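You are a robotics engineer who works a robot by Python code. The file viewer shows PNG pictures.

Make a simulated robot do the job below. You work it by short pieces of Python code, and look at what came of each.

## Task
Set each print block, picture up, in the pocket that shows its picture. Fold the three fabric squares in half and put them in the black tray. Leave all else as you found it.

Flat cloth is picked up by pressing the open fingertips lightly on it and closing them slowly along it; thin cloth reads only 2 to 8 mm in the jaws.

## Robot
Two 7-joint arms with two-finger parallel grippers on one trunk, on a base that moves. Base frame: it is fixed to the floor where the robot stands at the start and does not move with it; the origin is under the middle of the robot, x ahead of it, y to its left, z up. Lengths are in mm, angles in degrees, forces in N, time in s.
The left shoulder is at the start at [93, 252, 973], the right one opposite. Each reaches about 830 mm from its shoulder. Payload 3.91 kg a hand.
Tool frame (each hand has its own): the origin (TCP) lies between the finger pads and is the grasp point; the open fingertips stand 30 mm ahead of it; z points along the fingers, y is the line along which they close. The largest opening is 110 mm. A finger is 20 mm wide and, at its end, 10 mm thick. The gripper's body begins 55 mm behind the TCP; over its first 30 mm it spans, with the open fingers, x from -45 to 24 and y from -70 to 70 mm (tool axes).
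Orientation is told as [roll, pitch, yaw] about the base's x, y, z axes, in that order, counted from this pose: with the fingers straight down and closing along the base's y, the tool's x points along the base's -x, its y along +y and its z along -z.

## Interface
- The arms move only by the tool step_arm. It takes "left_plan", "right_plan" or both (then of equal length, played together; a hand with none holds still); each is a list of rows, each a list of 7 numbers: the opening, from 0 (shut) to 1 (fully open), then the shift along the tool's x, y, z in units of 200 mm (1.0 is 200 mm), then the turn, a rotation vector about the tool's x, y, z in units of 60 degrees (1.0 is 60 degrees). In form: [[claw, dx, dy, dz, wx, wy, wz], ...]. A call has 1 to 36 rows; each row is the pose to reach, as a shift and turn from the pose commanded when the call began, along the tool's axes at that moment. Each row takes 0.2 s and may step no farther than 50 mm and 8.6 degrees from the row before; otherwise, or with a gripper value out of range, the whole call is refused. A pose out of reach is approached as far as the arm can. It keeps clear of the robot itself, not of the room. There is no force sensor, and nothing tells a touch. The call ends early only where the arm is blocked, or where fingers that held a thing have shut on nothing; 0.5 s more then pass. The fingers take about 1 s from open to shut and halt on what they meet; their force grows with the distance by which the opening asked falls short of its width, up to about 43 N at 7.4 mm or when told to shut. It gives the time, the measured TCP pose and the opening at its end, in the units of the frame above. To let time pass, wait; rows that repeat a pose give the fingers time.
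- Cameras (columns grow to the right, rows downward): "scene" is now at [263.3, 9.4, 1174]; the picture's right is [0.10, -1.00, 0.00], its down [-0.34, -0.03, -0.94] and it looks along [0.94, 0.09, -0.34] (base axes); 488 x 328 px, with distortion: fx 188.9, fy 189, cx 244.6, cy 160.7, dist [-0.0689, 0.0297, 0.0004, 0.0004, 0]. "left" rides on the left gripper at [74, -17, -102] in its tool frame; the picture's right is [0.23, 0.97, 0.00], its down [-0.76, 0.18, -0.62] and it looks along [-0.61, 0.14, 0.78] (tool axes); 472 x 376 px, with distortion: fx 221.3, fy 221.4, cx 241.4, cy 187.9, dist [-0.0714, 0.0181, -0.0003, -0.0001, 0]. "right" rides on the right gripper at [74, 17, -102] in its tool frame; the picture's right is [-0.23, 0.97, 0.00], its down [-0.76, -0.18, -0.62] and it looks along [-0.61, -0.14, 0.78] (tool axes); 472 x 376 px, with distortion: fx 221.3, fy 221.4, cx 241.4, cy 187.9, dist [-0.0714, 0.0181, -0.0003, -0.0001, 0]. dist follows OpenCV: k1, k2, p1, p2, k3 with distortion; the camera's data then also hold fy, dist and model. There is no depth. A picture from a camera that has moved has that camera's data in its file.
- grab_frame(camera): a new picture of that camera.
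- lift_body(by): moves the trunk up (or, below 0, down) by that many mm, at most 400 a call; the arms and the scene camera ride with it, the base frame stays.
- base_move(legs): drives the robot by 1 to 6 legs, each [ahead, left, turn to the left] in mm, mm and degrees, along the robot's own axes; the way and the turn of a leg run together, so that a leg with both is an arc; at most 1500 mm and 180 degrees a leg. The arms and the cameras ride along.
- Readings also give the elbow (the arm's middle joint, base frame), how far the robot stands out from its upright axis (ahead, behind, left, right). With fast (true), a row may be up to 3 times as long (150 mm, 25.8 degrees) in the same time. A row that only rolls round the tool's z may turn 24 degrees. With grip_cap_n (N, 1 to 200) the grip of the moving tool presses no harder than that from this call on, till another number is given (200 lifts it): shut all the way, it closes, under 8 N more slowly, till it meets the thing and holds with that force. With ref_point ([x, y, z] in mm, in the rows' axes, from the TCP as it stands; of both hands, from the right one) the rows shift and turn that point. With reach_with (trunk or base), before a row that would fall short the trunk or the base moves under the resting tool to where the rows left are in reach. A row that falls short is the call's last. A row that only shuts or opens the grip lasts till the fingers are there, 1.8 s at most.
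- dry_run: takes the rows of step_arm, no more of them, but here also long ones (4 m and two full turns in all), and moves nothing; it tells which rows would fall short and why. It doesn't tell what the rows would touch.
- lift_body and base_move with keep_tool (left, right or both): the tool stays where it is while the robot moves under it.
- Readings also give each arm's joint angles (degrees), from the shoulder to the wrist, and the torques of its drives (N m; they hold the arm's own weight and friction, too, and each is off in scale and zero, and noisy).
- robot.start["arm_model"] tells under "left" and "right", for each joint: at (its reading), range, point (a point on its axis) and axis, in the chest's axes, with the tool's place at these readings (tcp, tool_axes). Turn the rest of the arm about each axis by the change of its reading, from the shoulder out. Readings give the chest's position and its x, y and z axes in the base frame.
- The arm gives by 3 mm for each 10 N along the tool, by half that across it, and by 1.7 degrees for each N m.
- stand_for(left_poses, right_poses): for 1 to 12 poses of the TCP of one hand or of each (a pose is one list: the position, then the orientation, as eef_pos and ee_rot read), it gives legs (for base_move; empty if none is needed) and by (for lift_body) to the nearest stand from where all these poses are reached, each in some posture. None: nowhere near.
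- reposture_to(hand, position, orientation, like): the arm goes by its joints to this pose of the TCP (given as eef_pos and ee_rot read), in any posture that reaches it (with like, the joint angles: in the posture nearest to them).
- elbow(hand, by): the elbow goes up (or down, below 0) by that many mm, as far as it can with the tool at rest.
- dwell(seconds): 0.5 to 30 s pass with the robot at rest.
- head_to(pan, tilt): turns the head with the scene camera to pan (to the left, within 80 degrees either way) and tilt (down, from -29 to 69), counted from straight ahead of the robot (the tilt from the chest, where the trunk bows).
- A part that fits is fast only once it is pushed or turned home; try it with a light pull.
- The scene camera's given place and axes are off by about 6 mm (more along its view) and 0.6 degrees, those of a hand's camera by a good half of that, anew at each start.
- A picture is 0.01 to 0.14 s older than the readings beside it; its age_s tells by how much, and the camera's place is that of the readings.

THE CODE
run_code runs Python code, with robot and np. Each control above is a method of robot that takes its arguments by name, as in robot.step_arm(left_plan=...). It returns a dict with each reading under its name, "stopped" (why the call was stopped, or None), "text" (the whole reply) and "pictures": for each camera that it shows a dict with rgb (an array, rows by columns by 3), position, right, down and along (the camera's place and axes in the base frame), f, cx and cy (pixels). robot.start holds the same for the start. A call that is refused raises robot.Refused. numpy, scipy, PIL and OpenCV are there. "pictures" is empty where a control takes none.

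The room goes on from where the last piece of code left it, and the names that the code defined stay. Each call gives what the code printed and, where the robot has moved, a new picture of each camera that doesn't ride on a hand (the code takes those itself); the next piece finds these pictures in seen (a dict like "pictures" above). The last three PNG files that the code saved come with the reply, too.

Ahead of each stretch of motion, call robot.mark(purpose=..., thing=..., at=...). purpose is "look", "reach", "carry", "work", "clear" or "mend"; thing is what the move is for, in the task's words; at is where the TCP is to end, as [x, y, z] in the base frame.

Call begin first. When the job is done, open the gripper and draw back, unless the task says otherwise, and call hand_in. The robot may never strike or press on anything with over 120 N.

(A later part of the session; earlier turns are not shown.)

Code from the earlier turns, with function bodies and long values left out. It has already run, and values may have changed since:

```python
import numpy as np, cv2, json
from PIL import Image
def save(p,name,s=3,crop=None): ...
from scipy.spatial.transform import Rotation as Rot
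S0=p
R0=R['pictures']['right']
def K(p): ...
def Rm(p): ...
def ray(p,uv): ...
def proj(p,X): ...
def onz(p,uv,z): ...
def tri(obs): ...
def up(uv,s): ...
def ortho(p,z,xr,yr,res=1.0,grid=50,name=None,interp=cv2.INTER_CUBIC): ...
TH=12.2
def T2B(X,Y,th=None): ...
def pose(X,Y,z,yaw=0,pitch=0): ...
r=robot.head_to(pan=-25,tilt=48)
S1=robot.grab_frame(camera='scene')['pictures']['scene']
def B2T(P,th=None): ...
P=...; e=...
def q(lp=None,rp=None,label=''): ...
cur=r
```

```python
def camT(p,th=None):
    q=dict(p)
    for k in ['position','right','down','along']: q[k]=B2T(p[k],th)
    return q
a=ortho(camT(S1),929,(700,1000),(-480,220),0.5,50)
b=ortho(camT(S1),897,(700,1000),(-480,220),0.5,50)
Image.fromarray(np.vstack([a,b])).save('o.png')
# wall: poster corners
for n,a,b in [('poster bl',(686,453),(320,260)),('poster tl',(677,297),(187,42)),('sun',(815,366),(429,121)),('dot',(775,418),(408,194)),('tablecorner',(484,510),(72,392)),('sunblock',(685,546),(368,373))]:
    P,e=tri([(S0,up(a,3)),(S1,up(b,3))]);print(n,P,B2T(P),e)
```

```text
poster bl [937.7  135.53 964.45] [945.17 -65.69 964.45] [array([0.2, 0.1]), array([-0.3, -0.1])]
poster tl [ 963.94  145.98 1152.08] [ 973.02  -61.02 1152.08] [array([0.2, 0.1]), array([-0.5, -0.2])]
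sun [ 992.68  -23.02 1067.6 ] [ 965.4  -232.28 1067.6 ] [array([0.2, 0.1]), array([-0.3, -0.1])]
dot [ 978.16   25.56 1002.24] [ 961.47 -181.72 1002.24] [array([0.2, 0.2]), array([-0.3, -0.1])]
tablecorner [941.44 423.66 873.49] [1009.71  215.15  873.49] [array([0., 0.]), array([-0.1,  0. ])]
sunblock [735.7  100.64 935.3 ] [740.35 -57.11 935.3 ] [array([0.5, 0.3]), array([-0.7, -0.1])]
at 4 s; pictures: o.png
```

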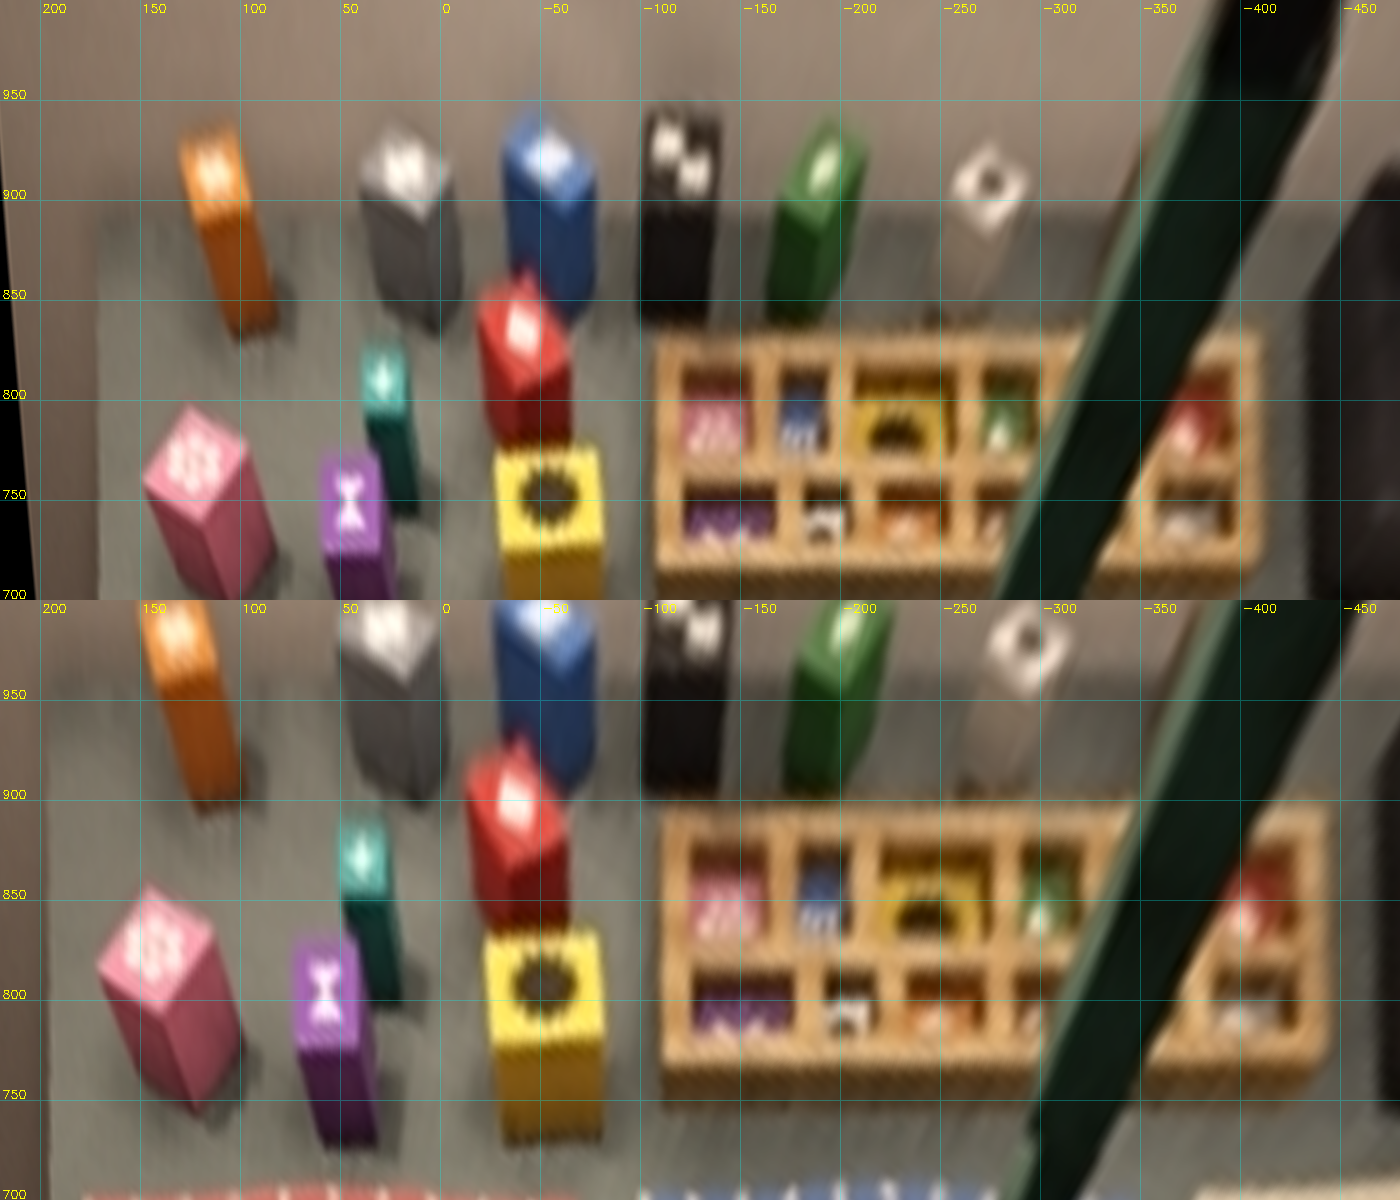

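```python
from scipy.optimize import least_squares
AM=robot.start['arm_model']
def fk(side,qq):
    m=AM[side]; R=np.eye(3); t=np.zeros(3); pts=[]
    for i in range(7):
        ax=np.array(m['axis'][i]); pt=np.array(m['point'][i])
        pts.append(R@pt+t)
        Ri=Rot.from_rotvec(ax/np.linalg.norm(ax)*np.radians(qq[i]-m['at'][i])).as_matrix()
        t=R@(pt-Ri@pt)+t; R=R@Ri
    return R@np.array(m['tcp'])+t, R@np.array(m['tool_axes']).T, pts
R_DOWN=np.diag([-1.,1,-1])
def rpy2R(rpy): return Rot.from_euler('xyz',rpy,degrees=True).as_matrix()@R_DOWN
def R2rpy(R): return Rot.from_matrix(R@R_DOWN.T).as_euler('xyz',degrees=True)
def Rz(a): return Rot.from_euler('z',a,degrees=True).as_matrix()
def Ry(a): return Rot.from_euler('y',a,degrees=True).as_matrix()
for s in ['left','right']:
    P,Rr,pts=fk(s,cur[s+'_joint angles']); C=np.array(cur['chest axes']).T
    print(C@P+cur['chest position'],cur[s+'_eef_pos'],R2rpy(C@Rr),cur[s+'_ee_rot'],C@pts[3]+cur['chest position'],cur[s+'_elbow'])
def chest_model(lift):
    return np.array([np.interp(lift,[0,120,283],[77.5,55.9,18]),0,np.interp(lift,[0,120,283],[984.6,1097,1252])]),Ry(np.interp(lift,[0,120,283],[37.2,30.7,20]))
def ik(side,P,R,stand,q0):
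    X,Y,h,lift=stand; cp,C=chest_model(lift); C=Rz(h)@C; cp=Rz(h)@cp+[X,Y,0]
    Pc=C.T@(np.array(P)-cp); Rc=C.T@R
    rg=np.array(AM[side]['range']); mid=rg.mean(1); hw=(rg[:,1]-rg[:,0])/2
    def f(x):
        p_,r_,_=fk(side,x)
        return np.r_[p_-Pc,200*Rot.from_matrix(r_@Rc.T).as_rotvec(),0.5*((x-mid)/hw)**3,0.003*(x-q0)]
    s=least_squares(f,np.clip(q0,rg[:,0]+1,rg[:,1]-1),bounds=(rg[:,0],rg[:,1]),max_nfev=60)
    pts=fk(side,s.x)[2]
    return s.x,np.linalg.norm(s.fun[:6]),C@pts[3]+cp
def tipPose(X,Y,z,yaw,tilt):
    R=rpy2R([0,-tilt,yaw]); return np.array([X,Y,z])-30*R[:,2],R
tests={'orange':(915,113,12,28),'gray':(915,18,-35,30),'blue':(920,-54,35,30),'black':(920,-120,0,25),'green':(915,-190,-20,28),'white':(910,-275,-45,35),'brown':(915,-365,0,28),'pink':(768,122,-35,15),'purple':(750,45,0,15),'teal':(810,28,0,25),'red':(835,-42,35,25),'yellow':(750,-53,0,15),
'p_red':(835,-400,0,25),'p_gray':(778,-400,-90,30),'p_gray0':(778,-400,0,30),'p_purple':(778,-147,-90,15),'p_pink':(835,-142,0,15)}
for stand in [(340,-150,-20,220),(300,-135,-25,160),(280,-135,-35,140),(206,-118,-60,120)]:
    print(stand)
    for n,(X,Y,yaw,tilt) in tests.items():
        P,R=tipPose(X,Y,915,yaw,tilt)
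        x,e,el=ik('left',P,R,stand,np.array(cur['left_joint angles']))
        print('  ',n,np.round(x),round(e,1),np.round(el))
```

```text
[ 443.68  254.53 1134.85] [443.6, 254.5, 1134.7] [ 0.41  0.13 -0.13] [0.4, 0.1, -0.2] [ 220.6   464.28 1298.41] [220.9, 463.9, 1297.9]
[ 412.46 -138.64 1132.86] [412.6, -138.4, 1132.6] [-0.29 -0.49 -0.02] [-0.3, -0.5, 0.0] [ 314.33 -420.39 1245.09] [315.0, -420.1, 1245.0]
(340, -150, -20, 220)
   orange [-20. 108.  23. 125.  56. -62.  92.] 0.0 [ 673.  331. 1244.]
   gray [-25. 111.  26. 123.  64. -39.  47.] 0.0 [ 688.  317. 1250.]
   blue [-48. 142.  53. 112.  69. -80. 132.] 0.0 [ 791.  153. 1250.]
   black [-49. 141.  56. 112.  67. -66. 101.] 0.0 [ 790.  155. 1250.]
   green [-53. 146.  60. 110.  62. -60.  87.] 0.0 [ 799.  126. 1236.]
   white [-66. 147.  75. 105.  54. -54.  61.] 3.3 [ 805.  116. 1175.]
   brown [-66. 147.  79. 106.  56. -59.  99.] 132.9 [ 805.  116. 1177.]
   pink [-25.  69.  44. 142.  71. -82.  20.] 0.0 [ 523.  389. 1101.]
   purple [-29. 106.  36. 144.  69. -72.  91.] 21.7 [ 679.  329. 1231.]
   teal [-28. 115.  30. 144.  51. -67. 105.] 0.0 [ 703.  301. 1258.]
   red [-44. 138.  51. 128.  71. -80. 142.] 0.0 [ 781.  174. 1264.]
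   yellow [-40. 132.  48. 144.  67. -69. 117.] 0.0 [ 764.  212. 1269.]
   p_red [-66. 147.  79. 114.  58. -58. 105.] 160.8 [ 805.  115. 1178.]
   p_gray [-66. 147.  76. 112.  75. -35.  14.] 88.2 [ 805.  116. 1176.]
   p_gray0 [-66. 147.  78. 121.  53. -60. 112.] 170.8 [ 805.  116. 1177.]
   p_purple [-44. 136.  53. 125.  89. -49.   7.] 0.0 [ 777.  187. 1264.]
   p_pink [-49. 144.  59. 120.  77. -69. 105.] 0.0 [ 793.  139. 1254.]
(300, -135, -25, 160)
   orange [ -0.  96.  22. 125.  63. -76.  80.] 0.0 [ 645.  346. 1151.]
   gray [ -8. 100.  27. 123.  75. -52.  35.] 0.0 [ 660.  334. 1168.]
   blue [-33. 137.  49. 112.  77. -80. 127.] 0.0 [ 768.  156. 1234.]
   black [-31. 138.  48. 112.  77. -64.  96.] 0.0 [ 765.  154. 1243.]
   green [-41. 140.  60. 110.  71. -62.  81.] 0.0 [ 781.  135. 1210.]
   white [-46. 144.  64. 105.  66. -49.  61.] 0.0 [ 790.  106. 1191.]
   brown [-65. 147.  90. 101.  57. -71.  93.] 102.4 [ 798.   83. 1109.]
   pink [-25.  67.  62. 141.  81. -91.  20.] 0.0 [ 531.  385. 1052.]
   purple [ -6.  97.  34. 144.  81. -84.  84.] 19.5 [ 651.  342. 1157.]
   teal [ -4. 105.  25. 144.  65. -75.  93.] 0.4 [ 669.  322. 1195.]
   red [-27. 133.  47. 128.  80. -81. 136.] 0.0 [ 753.  184. 1246.]
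   yellow [-21. 125.  44. 144.  81. -71. 109.] 0.0 [ 730.  229. 1248.]
   p_red [-65. 147.  90. 109.  60. -70. 101.] 130.2 [ 798.   83. 1109.]
   p_gray [-66. 147.  89. 106.  80. -50.  11.] 51.6 [ 798.   83. 1104.]
   p_gray0 [-66. 147.  90. 118.  55. -73. 108.] 140.0 [ 798.   83. 1104.]
   p_purple [-30. 129.  52. 125. 100. -54.   1.] 0.0 [ 752.  199. 1232.]
   p_pink [-35. 138.  57. 119.  86. -71. 100.] 0.0 [ 771.  148. 1232.]
(280, -135, -35, 140)
   orange [-15.  71.  55. 127.  58. -94.  64.] 0.0 [ 626.  323. 1031.]
   gray [ -2.  70.  43. 125.  71. -80.  21.] 0.0 [ 640.  311. 1016.]
   blue [-17. 123.  35. 118.  77. -82. 125.] 0.0 [ 766.  160. 1225.]
   black [-20. 121.  41. 119.  76. -69.  93.] 0.0 [ 767.  166. 1214.]
   green [-26. 126.  48. 117.  72. -62.  81.] 0.0 [ 782.  135. 1209.]
   white [-32. 131.  52. 113.  68. -48.  64.] 0.0 [ 793.  103. 1202.]
   brown [-60. 147.  90.  94.  62. -86.  95.] 33.9 [ 812.  -10. 1107.]
   pink [-34.  52.  81. 141.  86. -96.  14.] 0.0 [ 511.  354. 1021.]
   purple [  -7.   70.   53.  144.   83. -108.   72.] 30.7 [ 634.  318. 1024.]
   teal [  -7.   75.   46.  144.   68. -100.   74.] 14.6 [ 649.  313. 1040.]
   red [ -7. 120.  30. 134.  81. -83. 134.] 0.0 [ 747.  189. 1233.]
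   yellow [  0. 109.  29. 144.  88. -79. 100.] 19.1 [ 726.  237. 1202.]
   p_red [-60. 147.  90. 104.  66. -84. 104.] 63.9 [ 812.  -10. 1111.]
   p_gray [-44. 145.  68. 105.  93. -46.  15.] 0.0 [ 806.    8. 1179.]
   p_gray0 [-60. 147.  90. 114.  61. -87. 113.] 78.1 [ 812.  -10. 1107.]
   p_purple [-14. 113.  41. 131. 100. -61.   0.] 0.0 [ 749.  209. 1199.]
   p_pink [-16. 127.  40. 126.  89. -69.  99.] 0.0 [ 765.  145. 1240.]
(206, -118, -60, 120)
   orange [ 85. 141. -81. 118.  82. -48.  62.] 0.0 [ 565.  228. 1230.]
   gray [-29.  45.  87. 116.  76. -86.   3.] 0.0 [589. 233. 976.]
   blue [ 53. 122. -43. 120.  78. -71. 114.] 0.0 [ 696.  125. 1242.]
   black [ 55. 121. -42. 120.  82. -58.  81.] 0.0 [ 694.  130. 1238.]
   green [  9.  70.  40. 120.  58. -97.  52.] 0.0 [731. 116. 990.]
   white [  0.  80.  38. 118.  65. -72.  38.] 0.0 [ 748.  109. 1042.]
   brown [-20. 124.  40.  97.  80. -74.  98.] 0.0 [ 777.  -71. 1195.]
   pink [ 150.  147.  -79.  124.   84. -115.   -2.] 26.4 [523. 249. 963.]
   purple [ 141.  147.  -83.  144.   82. -105.   52.] 0.0 [ 515.  263. 1000.]
   teal [100. 146. -79. 141.  77. -63.  64.] 0.0 [ 524.  258. 1184.]
   red [ 67. 127. -52. 135.  81. -74. 119.] 0.0 [ 656.  165. 1245.]
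   yellow [ 81. 137. -61. 144.  94. -64.  76.] 14.6 [ 593.  210. 1240.]
   p_red [-23. 130.  44. 103.  85. -77. 108.] 0.0 [ 768. -107. 1208.]
   p_gray [-12. 108.  38. 115.  96. -49.   8.] 0.0 [ 780.   14. 1159.]
   p_gray0 [-21. 136.  43. 113.  82. -79. 122.] 0.0 [ 754. -130. 1228.]
   p_purple [-27.  65.  76. 131.  93. -96. -12.] 0.0 [ 685.  183. 1018.]
   p_pink [ -26.   74.   71.  129.   76. -104.   81.] 0.0 [ 721.  150. 1044.]
at 4 s; pictures: none, as the robot has not moved
```

```python
def ikm(side,P,R,stand,seeds):
    best=None
    for s in seeds:
        x,e,el=ik(side,P,R,stand,np.array(s,float))
        rg=np.array(AM[side]['range']); mg=np.min(np.minimum(x-rg[:,0],rg[:,1]-x))
        sc=e*10-min(mg,20)+(0 if el[2]>1020 else 30)
        if best is None or sc<best[0]: best=(sc,x,e,el)
    return best[1:]
seedsL=[[110,40,-70,100,70,-70,90],[120,50,-90,110,90,-70,40]]
for stand in [(340,-150,-10,220),(300,-135,-25,200),(280,-135,-35,160),(230,-118,-45,160)]:
    print(stand)
    for n,(X,Y,yaw,tilt) in tests.items():
        P,R=tipPose(X,Y,915,yaw,tilt)
        x,e,el=ikm('left',P,R,stand,seedsL)
        print('  ',n,np.round(x),round(e,1),np.round(el))
```

```text
(340, -150, -10, 220)
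   orange [ 97.  65. -82. 117.  52. -79.  77.] 0.0 [ 642.  346. 1137.]
   gray [ 93.  62. -78. 114.  64. -61.  30.] 0.0 [ 651.  336. 1123.]
   blue [ 112.   30. -101.  101.   59.  -93.  118.] 0.0 [ 756.  176. 1167.]
   black [107.  31. -93. 102.  58. -82.  85.] 0.0 [ 754.  178. 1145.]
   green [104.  25. -90.  99.  55. -76.  68.] 0.0 [ 758.  147. 1130.]
   white [ 99.  19. -86.  93.  52. -63.  44.] 0.0 [ 757.  116. 1103.]
   brown [105. -14. -91.  55.  54. -81.  82.] 0.0 [ 723.  -70. 1134.]
   pink [ 88.  85. -75. 135.  74. -70.  27.] 0.0 [ 544.  404. 1166.]
   purple [101.  66. -89. 141.  63. -86.  87.] 0.0 [ 641.  349. 1148.]
   teal [100.  61. -89. 136.  52. -85.  87.] 0.0 [ 660.  331. 1137.]
   red [ 114.   36. -103.  118.   64.  -95.  129.] 0.0 [ 747.  207. 1177.]
   yellow [110.  44. -98. 135.  66. -88. 102.] 0.0 [ 725.  252. 1161.]
   p_red [106. -18. -93.  61.  59. -86.  91.] 0.0 [ 710.  -94. 1140.]
   p_gray [101.   2. -88.  83.  77. -60.   1.] 0.0 [ 752.   17. 1111.]
   p_gray0 [106. -19. -96.  74.  55. -91. 104.] 0.0 [ 708.  -96. 1140.]
   p_purple [106.  37. -91. 116.  82. -72.  -1.] 0.0 [ 741.  216. 1146.]
   p_pink [111.  28. -96. 110.  70. -84.  94.] 0.0 [ 759.  164. 1165.]
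(300, -135, -25, 200)
   orange [ 90.  86. -74. 122.  56. -77.  79.] 0.0 [ 644.  346. 1149.]
   gray [ 89.  83. -73. 120.  67. -58.  32.] 0.0 [ 656.  337. 1141.]
   blue [ 116.   50. -100.  109.   61.  -96.  121.] 0.0 [ 772.  181. 1159.]
   black [108.  50. -90. 109.  59. -85.  87.] 0.0 [ 770.  183. 1135.]
   green [106.  44. -87. 107.  56. -78.  71.] 0.0 [ 778.  151. 1122.]
   white [101.  38. -82. 102.  53. -66.  48.] 0.0 [ 780.  120. 1097.]
   brown [111.   7. -92.  68.  58. -84.  89.] 0.0 [ 762.  -61. 1135.]
   pink [ 87. 108. -75. 139.  79. -62.  26.] 0.0 [ 539.  391. 1207.]
   purple [ 39.  76. -17. 144.  67. -98.  80.] 11.6 [ 636.  340. 1083.]
   teal [ 93.  81. -78. 142.  55. -85.  88.] 0.0 [ 664.  331. 1139.]
   red [ 117.   55. -102.  125.   66.  -98.  131.] 0.0 [ 760.  209. 1164.]
   yellow [109.  63. -92. 141.  68. -91. 104.] 0.0 [ 736.  252. 1144.]
   p_red [113.   1. -95.  72.  64. -88.  98.] 0.0 [ 748.  -93. 1146.]
   p_gray [104.  21. -85.  93.  76. -61.   7.] 0.0 [ 781.   18. 1104.]
   p_gray0 [115.  -1. -99.  83.  62. -91. 112.] 0.0 [ 742. -104. 1155.]
   p_purple [103.  56. -83. 123.  83. -76.   1.] 0.0 [ 754.  217. 1124.]
   p_pink [113.  47. -94. 117.  71. -87.  96.] 0.0 [ 777.  166. 1152.]
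(280, -135, -35, 160)
   orange [ 89. 105. -69. 127.  64. -71.  77.] 0.0 [ 627.  331. 1164.]
   gray [ 92. 102. -72. 125.  76. -54.  29.] 0.0 [ 641.  325. 1151.]
   blue [ 120.   67.  -96.  117.   63. -101.  119.] 0.0 [ 775.  186. 1127.]
   black [111.  67. -84. 118.  63. -89.  86.] 0.0 [ 775.  184. 1110.]
   green [110.  61. -82. 116.  60. -83.  71.] 0.0 [ 789.  152. 1101.]
   white [104.  55. -78. 112.  57. -70.  50.] 0.0 [ 797.  121. 1080.]
   brown [119.  24. -94.  82.  63. -89.  94.] 0.0 [ 798.  -57. 1127.]
   pink [101. 127. -80. 141.  89. -65.  15.] 0.0 [ 501.  363. 1183.]
   purple [ 40. 128. -32. 144.  91. -48.  77.] 29.1 [ 621.  265. 1320.]
   teal [ 47. 112. -32. 144.  68. -64.  89.] 12.0 [ 648.  299. 1237.]
   red [ 120.   72.  -95.  133.   69. -104.  129.] 0.0 [ 760.  213. 1128.]
   yellow [  60.   67.  -24.  144.   73. -114.   94.] 16.8 [ 730.  227. 1021.]
   p_red [122.  17. -97.  86.  70. -91. 105.] 0.0 [ 784.  -96. 1142.]
   p_gray [109.  37. -82. 104.  78. -65.  12.] 0.0 [ 808.   16. 1086.]
   p_gray0 [ 125.   13. -101.   96.   69.  -94.  118.] 0.0 [ 774. -115. 1157.]
   p_purple [105.  73. -75. 130.  88. -80.   2.] 0.0 [ 756.  217. 1104.]
   p_pink [117.  63. -88. 125.  75. -93.  96.] 0.0 [ 784.  167. 1123.]
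(230, -118, -45, 160)
   orange [ 91. 115. -76. 121.  67. -65.  73.] 0.0 [ 606.  307. 1184.]
   gray [102. 111. -82. 119.  80. -52.  22.] 0.0 [ 618.  304. 1156.]
   blue [ 112.   80.  -87.  114.   60. -100.  112.] 0.0 [ 744.  179. 1118.]
   black [104.  79. -76. 115.  63. -87.  81.] 0.0 [ 745.  177. 1110.]
   green [104.  73. -76. 113.  61. -80.  66.] 0.0 [ 759.  148. 1102.]
   white [100.  67. -73. 109.  59. -66.  46.] 0.0 [ 769.  118. 1086.]
   brown [117.  38. -91.  82.  61. -88.  90.] 0.0 [ 780.  -58. 1119.]
   pink [105. 136. -85. 135.  91. -66.  10.] 0.0 [ 483.  344. 1176.]
   purple [ 65. 128. -57. 144.  84. -55.  76.] 10.7 [ 579.  282. 1283.]
   teal [ 97. 115. -77. 142.  65. -73.  80.] 0.0 [ 604.  309. 1172.]
   red [ 108.   86.  -81.  130.   67. -103.  122.] 0.0 [ 724.  211. 1120.]
   yellow [ 51. 103. -29. 144.  79. -79.  96.] 5.2 [ 685.  246. 1193.]
   p_red [120.  31. -95.  87.  68. -91. 101.] 0.0 [ 770.  -93. 1134.]
   p_gray [108.  50. -80. 103.  80. -64.   8.] 0.0 [ 786.   18. 1088.]
   p_gray0 [ 123.   28. -100.   98.   66.  -94.  115.] 0.0 [ 763. -109. 1148.]
   p_purple [ 98.  86. -68. 127.  91. -77.  -5.] 0.0 [ 722.  213. 1119.]
   p_pink [109.  77. -80. 123.  74. -93.  90.] 0.0 [ 752.  165. 1115.]
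at 4 s; pictures: none, as the robot has not moved
```

```python
def poseAt(side,qq,stand):
    X,Y,h,lift=stand; cp,C=chest_model(lift); C=Rz(h+TH)@C; b=T2B(X,Y); cp=Rz(h+TH)@cp+[b[0],b[1],0]
    P,R,_=fk(side,qq); return list(C@P+cp)+list(R2rpy(C@R))
for stand in [(352,-149,-12.1,220),(352,-149,-27.1,220),(352,-149,-12.1,120),(425,-165,-12.1,220),(336,-222,-12.1,220),(368,-76,-12.1,220),(263,-207,-12.1,220),(263,-207,-42.1,220),(352,-149,-42.1,220)]:
    qs=[[120,0,-90,45,60,-60,60],[120,50,-90,45,60,-60,60],[120,90,-90,45,60,-60,60],[30,10,-90,45,60,-60,60],[165,10,-90,45,60,-60,60],[-30,30,-90,45,60,-60,60]]
    lp=[poseAt('left',x,stand) for x in qs]
    rp=[poseAt('right',[x[0],x[1],x[2],x[3],-x[4],-x[5],-x[6]],stand) for x in qs]
    q(lp,rp,str(stand))
```

```text
(352, -149, -12.1, 220) None
(352, -149, -27.1, 220) None
(352, -149, -12.1, 120) None
(425, -165, -12.1, 220) None
(336, -222, -12.1, 220) None
(368, -76, -12.1, 220) None
(263, -207, -12.1, 220) None
(263, -207, -42.1, 220) None
(352, -149, -42.1, 220) None
at 4 s; pictures: scene
```

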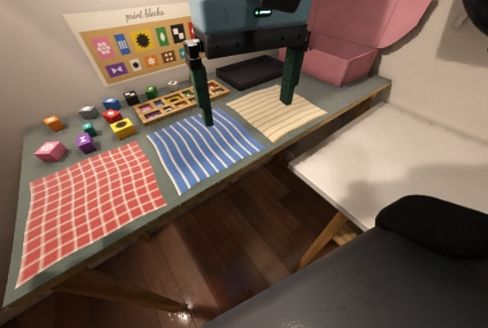

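```python
print(fk('left',[120,30,-90,45,60,-60,60])[:2]); print(fk('right',[120,30,-90,45,-60,60,-60])[:2])
def test_stand(stand,e=55):
    qs=[[120,0,-90,e,60,-60,60],[120,70,-90,e,60,-60,60],[150,20,-90,e,60,-60,60]]
    lp=[poseAt('left',x,stand) for x in qs]
    rp=[poseAt('right',[x[0],x[1],x[2],x[3],-x[4],-x[5],-x[6]],stand) for x in qs]
    q(lp,rp,str(stand))
for stand in [(1,3,-12.1,120),(352,-149,2.9,220),(352,-149,-12.1,220),(352,-149,-27.1,220),(352,-149,-12.1,120)]:
    test_stand(stand)
```

```text
(array([715.45, 396.68, 236.72]), array([[-0.18, -0.42,  0.89],
       [-0.49,  0.82,  0.29],
       [-0.85, -0.39, -0.35]]))
(array([ 678.63, -237.91,  215.75]), array([[-0.1 ,  0.71,  0.7 ],
       [ 0.72, -0.43,  0.55],
       [ 0.69,  0.55, -0.46]]))
(1, 3, -12.1, 120) [[150.0, 0.0, 0.0]] 0.0 -> table [147.99 -28.66] -12.1
(352, -149, 2.9, 220) [[375.0, -75.0, 0.0], [0.0, 0.0, 15.0]] 100.0 -> table [ 352.27 -149.16] 2.9
(352, -149, -12.1, 220) None
(352, -149, -27.1, 220) None
(352, -149, -12.1, 120) None
at 4 s; pictures: scene
```

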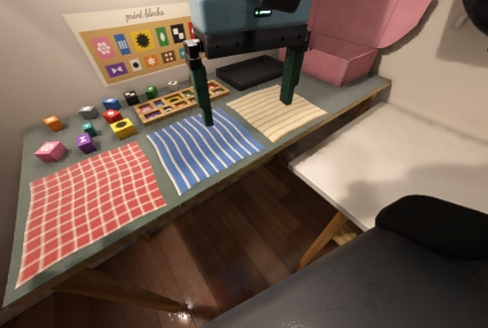

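```python
def test_stand(stand,e=60):
    qs=[[120,0,-90,e,60,-60,60],[120,70,-90,e,60,-60,60],[150,20,-90,e,60,-60,60]]
    lp=[poseAt('left',x,stand) for x in qs]
    rp=[poseAt('right',[x[0],x[1],x[2],x[3],-x[4],-x[5],-x[6]],stand) for x in qs]
    q(lp,rp,str(stand))
for e in [50,65]:
  print(e)
  for stand in [(1,3,-12.1,220),(352,-149,-12.1,220),(352,-149,17.9,220),(279,-133,-12.1,220),(279,-133,-27.1,220),(279,-133,-42.1,220),(279,-133,-57.1,220),(263,-207,-12.1,220),(263,-207,2.9,220),(295,-60,-12.1,220),(295,-60,2.9,220),(425,-165,2.9,220)]:
    test_stand(stand,e)
```

```text
50
(1, 3, -12.1, 220) [[150.0, 0.0, 0.0]] 100.0 -> table [147.99 -28.66] -12.1
(352, -149, -12.1, 220) None
(352, -149, 17.9, 220) None
(279, -133, -12.1, 220) [[375.0, -75.0, 0.0], [0.0, 0.0, 15.0]] 100.0 -> table [ 352.27 -149.16] 2.9
(279, -133, -27.1, 220) [[300.0, -75.0, 0.0], [0.0, 0.0, -15.0]] 100.0 -> table [ 278.93 -133.43] -27.1
(279, -133, -42.1, 220) None
(279, -133, -57.1, 220) None
(263, -207, -12.1, 220) None
(263, -207, 2.9, 220) [[375.0, -75.0, 0.0], [0.0, 0.0, 15.0]] 100.0 -> table [ 352.27 -149.16] 2.9
(295, -60, -12.1, 220) None
(295, -60, 2.9, 220) None
(425, -165, 2.9, 220) None
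65
(1, 3, -12.1, 220) [[75.0, 0.0, 0.0]] 100.0 -> table [ 74.65 -12.94] -12.1
(352, -149, -12.1, 220) None
(352, -149, 17.9, 220) None
(279, -133, -12.1, 220) [[375.0, -75.0, 0.0], [0.0, 0.0, 15.0]] 100.0 -> table [ 352.27 -149.16] 2.9
(279, -133, -27.1, 220) [[300.0, -75.0, 0.0], [0.0, 0.0, -15.0]] 100.0 -> table [ 278.93 -133.43] -27.1
(279, -133, -42.1, 220) None
(279, -133, -57.1, 220) None
(263, -207, -12.1, 220) None
(263, -207, 2.9, 220) [[375.0, -75.0, 0.0], [0.0, 0.0, 15.0]] 100.0 -> table [ 352.27 -149.16] 2.9
(295, -60, -12.1, 220) None
(295, -60, 2.9, 220) [[375.0, -75.0, 0.0], [0.0, 0.0, 15.0]] 100.0 -> table [ 352.27 -149.16] 2.9
(425, -165, 2.9, 220) None
at 4 s; pictures: scene
```

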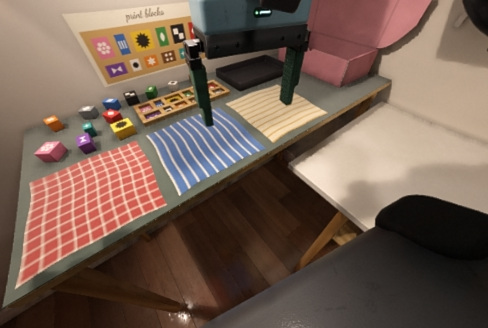

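```python
from scipy.spatial.transform import Slerp
def onX(p,uv,X):
    d=ray(p,uv); t=(X-p['position'][0])/d[:,0]; return p['position']+d*t[:,None]
print(onX(camT(S0),up([(505,60),(505,0),(800,5),(1100,25)],3),965))
save(S0,'c.png',4,(130,0,430,60))
RTB=Rz(TH)  # table -> base
def upd(r):
    global cur
    cur={**cur,**r}; 
    if r.get('stopped'): print('STOPPED:',r['stopped'])
    return r
def getpose(side,r=None):
    r=r or cur
    return B2T(r[side+'_eef_pos']), RTB.T@rpy2R(r[side+'_ee_rot'])
def tip(side):
    P,R=getpose(side); return P+30*R[:,2]
def toB(P,R): return list(np.round(RTB@np.array(P),1)),list(np.round(R2rpy(RTB@R),2))
def mark(purpose,thing,P): robot.mark(purpose=purpose,thing=thing,at=[float(v) for v in np.round(RTB@np.array(P,float),1)])
def status(side):
    P,R=getpose(side)
    print(side,'t',cur['t'],'tip',np.round(P+30*R[:,2],1),'rpy',np.round(R2rpy(R),1),'gap',cur[side+'_finger_gap'],'q',cur[side+'_joint angles'],'elbow',np.round(B2T(cur[side+'_elbow'])),'chest',cur['chest position'])
stand=(279,-133,-27.1,220)
for n,(X,Y,yaw,tilt) in tests.items():
    P,R=tipPose(X,Y,915,yaw,tilt)
    x,e,el=ikm('left',P,R,stand,seedsL); print('  ',n,np.round(x),round(e,1),np.round(el))
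for X,Y,z,yaw,tilt in [(750,-53,1000,0,10),(750,-53,1000,0,15),(740,-70,1020,0,5),(760,-80,1010,-10,10)]:
    P,R=tipPose(X,Y,z,yaw,tilt)
    x,e,el=ikm('left',P,R,stand,seedsL); print('  ',np.round(x),round(e,1),np.round(el))
```

```text
[[ 965.    111.09 1392.06]
 [ 965.    104.71 1443.8 ]
 [ 965.   -198.62 1451.89]
 [ 965.   -546.63 1451.05]]
   orange [ 87.  85. -75. 118.  55. -73.  78.] 0.0 [ 636.  337. 1165.]
   gray [ 86.  83. -74. 115.  67. -54.  31.] 0.0 [ 648.  328. 1158.]
   blue [108.  51. -96. 105.  57. -95. 117.] 0.0 [ 754.  177. 1158.]
   black [104.  51. -88. 105.  57. -82.  84.] 0.0 [ 752.  178. 1142.]
   green [101.  46. -86. 103.  54. -76.  68.] 0.0 [ 759.  148. 1129.]
   white [ 97.  40. -82.  98.  53. -63.  45.] 0.0 [ 761.  117. 1107.]
   brown [106.   8. -90.  63.  56. -82.  86.] 0.0 [ 742.  -66. 1139.]
   pink [ 84. 107. -77. 135.  77. -59.  25.] 0.0 [ 539.  384. 1224.]
   purple [ 87.  87. -76. 143.  64. -82.  85.] 0.0 [ 628.  344. 1170.]
   teal [ 88.  82. -78. 137.  52. -81.  86.] 0.0 [ 650.  326. 1157.]
   red [ 111.   57. -100.  122.   63.  -96.  128.] 0.0 [ 742.  208. 1169.]
   yellow [103.  66. -90. 138.  64. -89. 100.] 0.0 [ 715.  254. 1152.]
   p_red [108.   3. -94.  69.  61. -86.  95.] 0.0 [ 729.  -94. 1149.]
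   p_gray [101.  23. -85.  89.  76. -60.   3.] 0.0 [ 762.   18. 1113.]
   p_gray0 [110.   2. -99.  81.  59. -90. 109.] 0.0 [ 726. -101. 1156.]
   p_purple [103.  58. -87. 119.  82. -72.  -2.] 0.0 [ 737.  215. 1147.]
   p_pink [108.  49. -92. 113.  68. -86.  93.] 0.0 [ 758.  165. 1157.]
   [119.  66. -88. 135.  86. -94.  96.] 0.0 [ 716.  255. 1197.]
   [119.  66. -89. 139.  81. -95.  99.] 0.0 [ 716.  254. 1198.]
   [123.  62. -88. 131.  94. -95.  96.] 0.0 [ 726.  237. 1212.]
   [120.  62. -88. 131.  87. -93.  86.] 0.0 [ 728.  234. 1205.]
at 4 s; pictures: c.png
```

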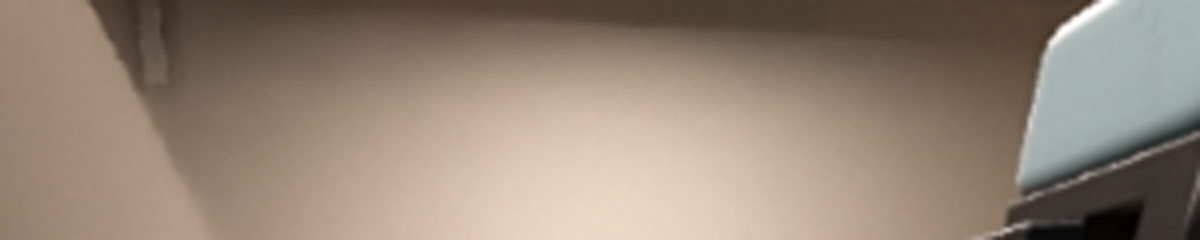

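```python
Pf,Rf=tipPose(745,-53,1005,0,10)
mark('reach','yellow print block',Pf)
upd(robot.lift_body(by=100,keep_tool='both'))
print(cur['text'])
Pn=Rz(15)@(Pf-[279,-133,0])+[1,3,0]; Rn=Rz(15)@Rf
pp,oo=toB(Pn,Rn); print(pp,oo)
upd(robot.reposture_to(hand='left',position=pp,orientation=oo,like=[119,66,-88,135,86,-94,96]))
print(cur['text'])
```

```text
t: 5.9
left_eef_pos: [443.6, 253.9, 1133.1]
left_ee_rot: [0.4, 0.3, -0.1]
left_finger_gap: 110.0
left_joint angles: [-18.5, 137.3, 46.0, 109.6, 122.4, -76.3, 48.4]
left_joint torques: [15.5, 4.1, 8.42, -4.48, 0.05, -0.13, -0.01]
left_elbow: [224.9, 462.1, 1382.9]
right_eef_pos: [412.5, -138.7, 1131.4]
right_ee_rot: [-0.5, -0.3, -0.3]
right_finger_gap: 110.0
right_joint angles: [136.6, 36.6, -98.3, 113.2, -68.3, 89.3, -104.9]
right_joint torques: [15.72, -2.34, 7.8, -2.06, 0.13, 0.12, -0.06]
right_elbow: [304.0, -427.1, 1316.0]
trunk travel left (down, up): [-451.0, 63.0]
robot x, y, heading: [0.6, 3.0, 0.1]
stands out: [500.0, 280.0, 540.0, 490.0]
chest position: [27.7, 0.1, 1200.9]
chest axes: [[0.9373, 0.0, -0.3484], [0.0, 1.0, 0.0], [0.3484, 0.0, 0.9373]]
head pan, tilt: [-24.9, 48.1]
[np.float64(373.6), np.float64(284.9), np.float64(1034.5)] [np.float64(0.0), np.float64(-10.0), np.float64(27.2)]
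t: 11.5
left_eef_pos: [373.5, 284.4, 1035.5]
left_ee_rot: [0.2, -10.1, 26.9]
left_finger_gap: 110.0
left_joint angles: [112.5, 66.3, -86.3, 135.3, 84.6, -94.5, 95.4]
left_joint torques: [11.26, 0.72, 7.93, -1.25, -0.2, 0.02, -0.13]
left_elbow: [206.9, 545.0, 1202.1]
right_eef_pos: [412.4, -138.8, 1132.9]
right_ee_rot: [-0.4, -0.5, -0.3]
right_finger_gap: 110.0
right_joint angles: [136.7, 36.6, -98.2, 113.2, -68.3, 89.3, -104.9]
right_joint torques: [15.46, -1.64, 6.66, -1.96, -0.04, -0.13, -0.08]
right_elbow: [303.8, -426.9, 1317.0]
trunk travel left (down, up): [-451.0, 63.0]
robot x, y, heading: [0.7, 3.0, 0.1]
stands out: [460.0, 280.0, 610.0, 490.0]
chest position: [27.5, -0.0, 1201.4]
chest axes: [[0.9378, 0.0, -0.3473], [0.0, 1.0, 0.0001], [0.3473, 0.0, 0.9378]]
head pan, tilt: [-24.9, 48.0]
at 12 s; pictures: scene
```

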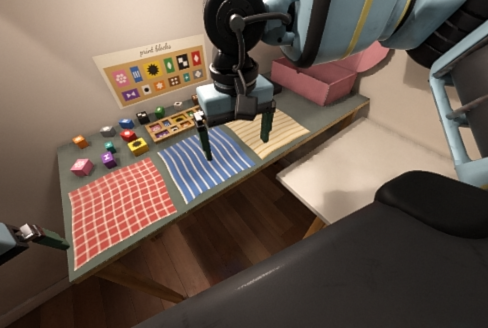

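```python
FR=[]
def grab(cam,tag=''):
    r=robot.grab_frame(camera=cam); p=camT(r['pictures'][cam]); p['cam']=cam; p['tag']=tag
    if cam!='scene': p['tool']=getpose(cam)
    FR.append(p); return p
Sa=grab('scene','before drive')
D=np.array([299.3,-78.,0]); d1=D/3; d2=D-d1
v1=Rz(7.5)@d1/0.997; v2=Rz(15)@d2
upd(robot.base_move(legs=[[float(v1[0]),float(v1[1]),-15.1],[float(v2[0]),float(v2[1]),0]]))
print(cur['robot x, y, heading'],B2T(cur['robot x, y, heading'][:2]))
upd(robot.head_to(pan=30,tilt=45))
status('left')
S2=grab('scene','stand A'); L1=grab('left','over yellow')
save(S2,'s.png',3); save(L1,'l.png',3)
```

```text
[289.9, -78.8, -15.4] [ 266.7  -138.28]
left t 16.2 tip [ 739.1  -57.4 1005.1] rpy [ 0.2 -9.9 -0.5] gap 110.0 q [112.3, 66.4, -86.3, 135.2, 84.6, -94.5, 95.3] elbow [ 707.  250. 1202.] chest [320.7, -84.4, 1201.1]
at 16 s; pictures: scene, s.png, l.png
```

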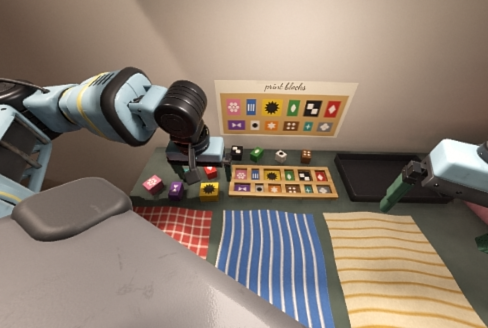

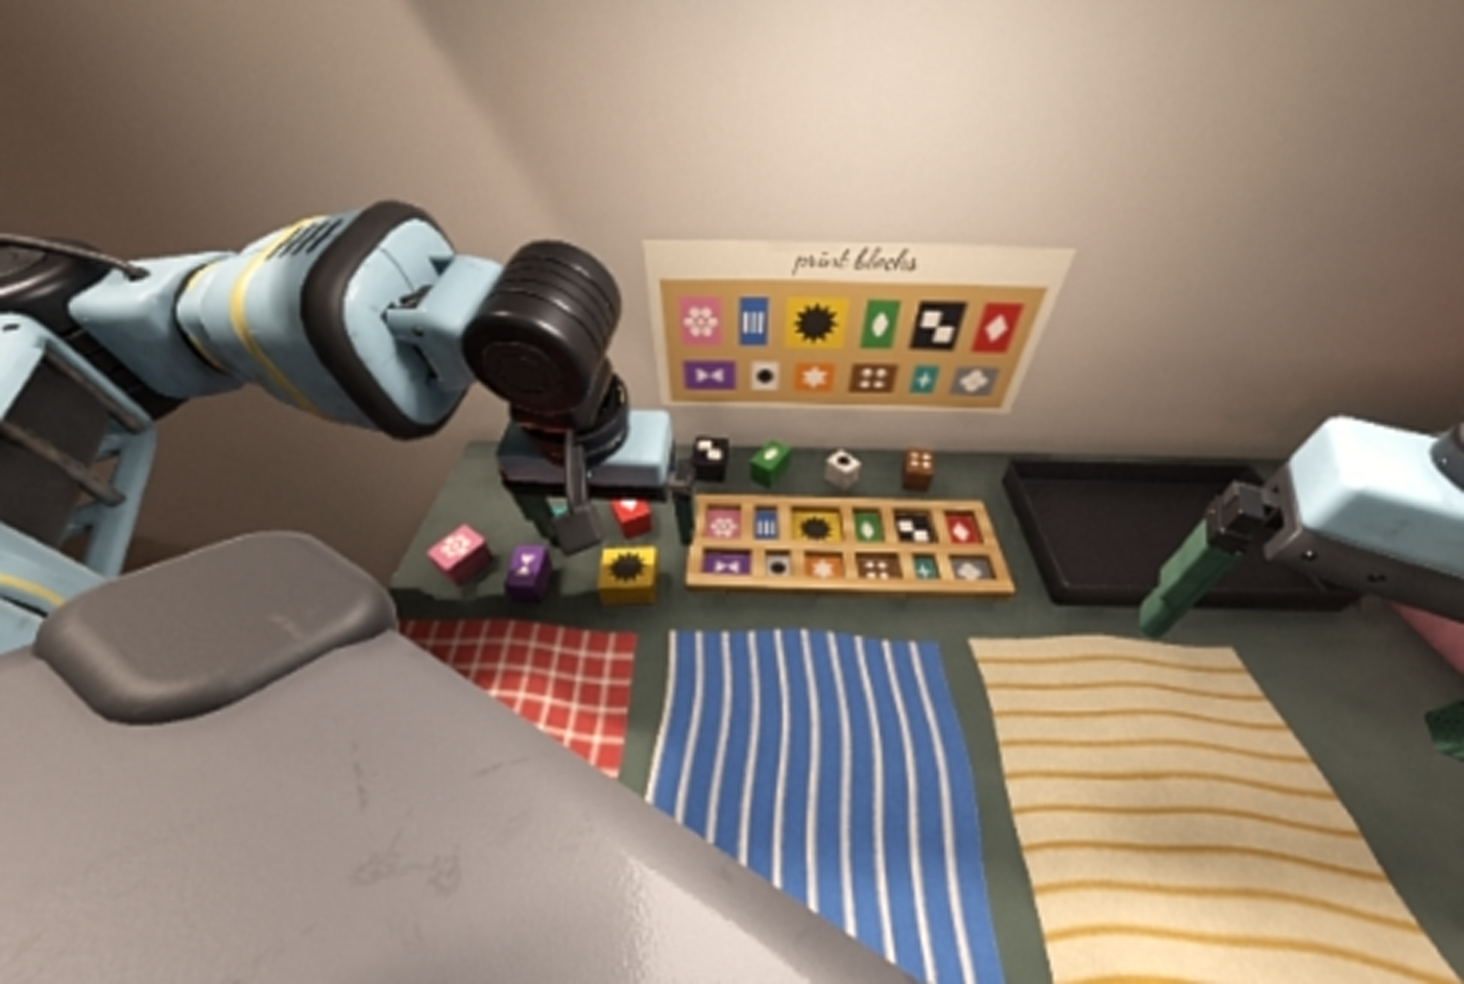

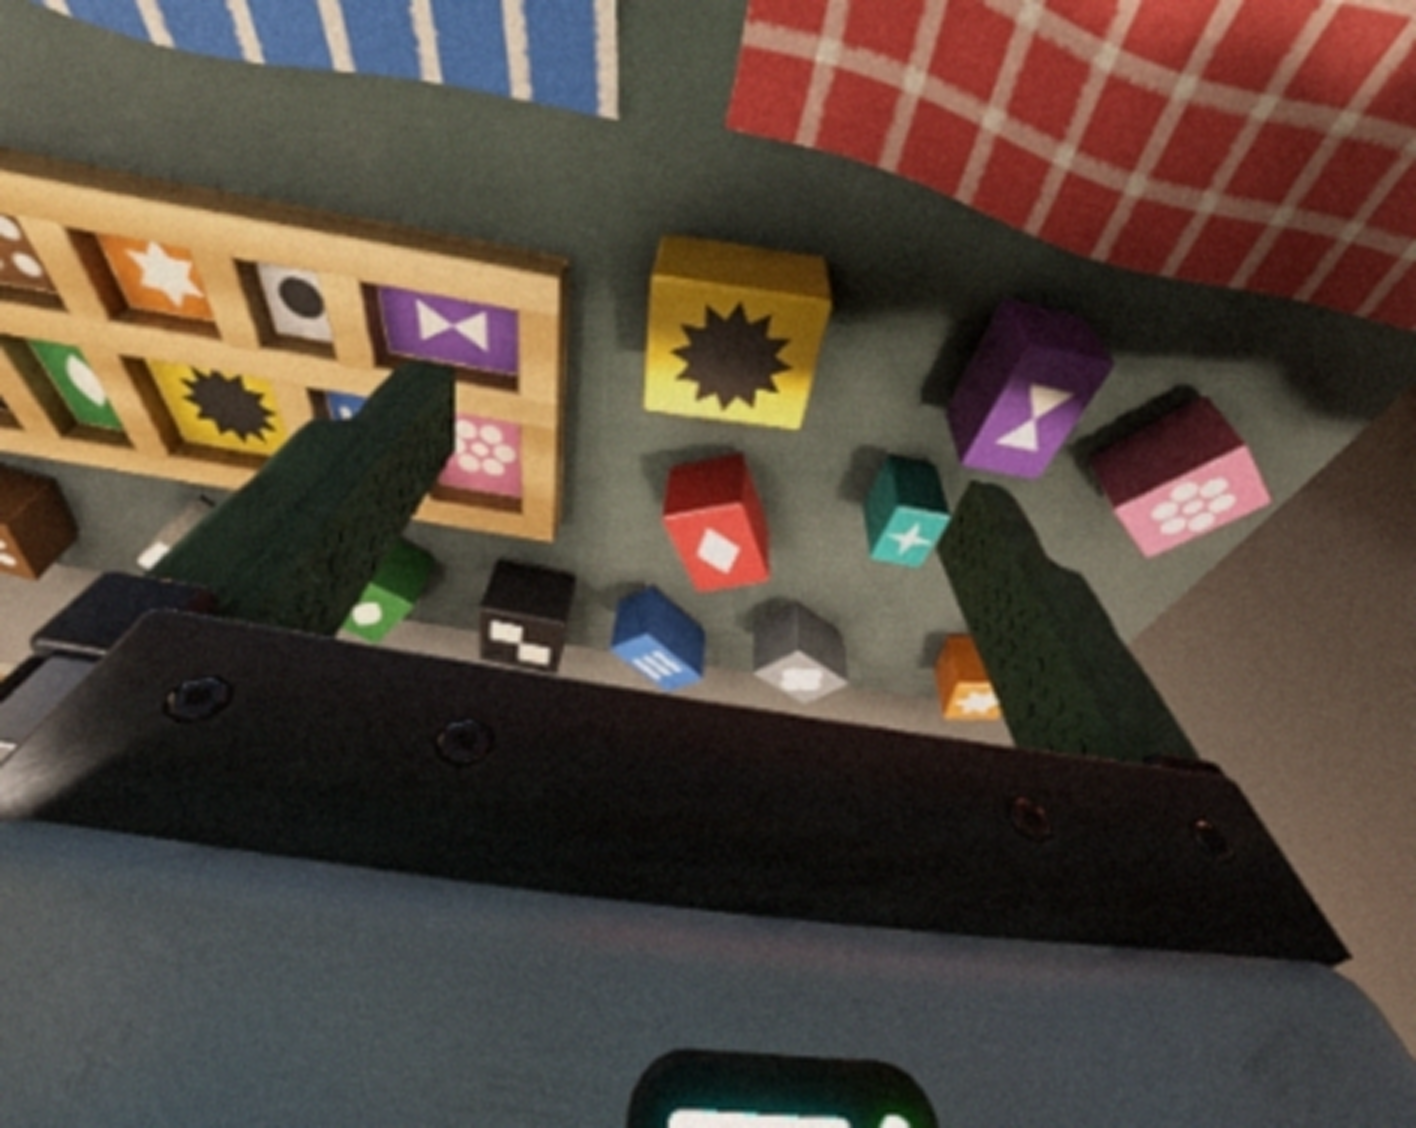

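```python
for n,a,b in [('sun',(627,565),(733,357)),('bowtie blk',(527,566),(1036,418)),('flower blk',(456,545),(1193,505)),('bowtie pk',(727,566),(452,325)),('dot pk',(778,567),(301,297)),('star pk',(823,568),(165,274)),('sun pk',(816,526),(229,404)),('flower pk',(723,525),(479,448)),('tray nl top',(686,585),(563,272)),('red cloth',(637,634),(727,130)),('blue cloth',(670,631),(618,120)),('checker',(710,451),(521,643))]:
    P,e=tri([(S2,up(a,3)),(L1,up(b,3))]);print(n,P,e)
a=ortho(L1,929,(700,960),(-300,180),0.35,50)
b=ortho(L1,913,(730,900),(-400,80),0.35,50)
Image.fromarray(np.vstack([a,b])).save('o.png')
ortho(S2,913,(700,1000),(-800,180),0.7,50,'o2.png')
```

```text
sun [762.24 -50.97 917.28] [array([ 0., -0.]), array([ 0.1, -0. ])]
bowtie blk [733.59  34.09 954.83] [array([-0.7, -1.4]), array([-1.5, -4.7])]
flower blk [752.87 107.91 954.74] [array([-0.1, -0.8]), array([ 0.2, -2.4])]
bowtie pk [ 776.65 -149.86  905.93] [array([ 0.2, -0.7]), array([ 0.7, -2.1])]
dot pk [ 775.43 -201.26  908.7 ] [array([ 0.1, -0.7]), array([ 0.5, -2.1])]
star pk [ 775.22 -246.32  910.28] [array([ 0.1, -0.8]), array([ 0.5, -2.4])]
sun pk [ 829.39 -241.99  910.38] [array([-0. , -0.5]), array([ 0.1, -1.4])]
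flower pk [ 828.18 -142.26  909.75] [array([-0. , -0.8]), array([ 0.2, -2. ])]
tray nl top [ 748.55 -111.1   908.38] [array([ 0.2, -0.3]), array([ 0.7, -1. ])]
red cloth [701.54 -67.49 890.73] [array([ 0., -0.]), array([ 0.1, -0. ])]
blue cloth [704.49 -99.59 894.84] [array([ 0.2, -0.2]), array([ 0.7, -0.6])]
checker [ 910.28 -120.41  944.12] [array([-0.9, -1.2]), array([-1.7, -3.2])]
at 16 s; pictures: o.png, o2.png
```

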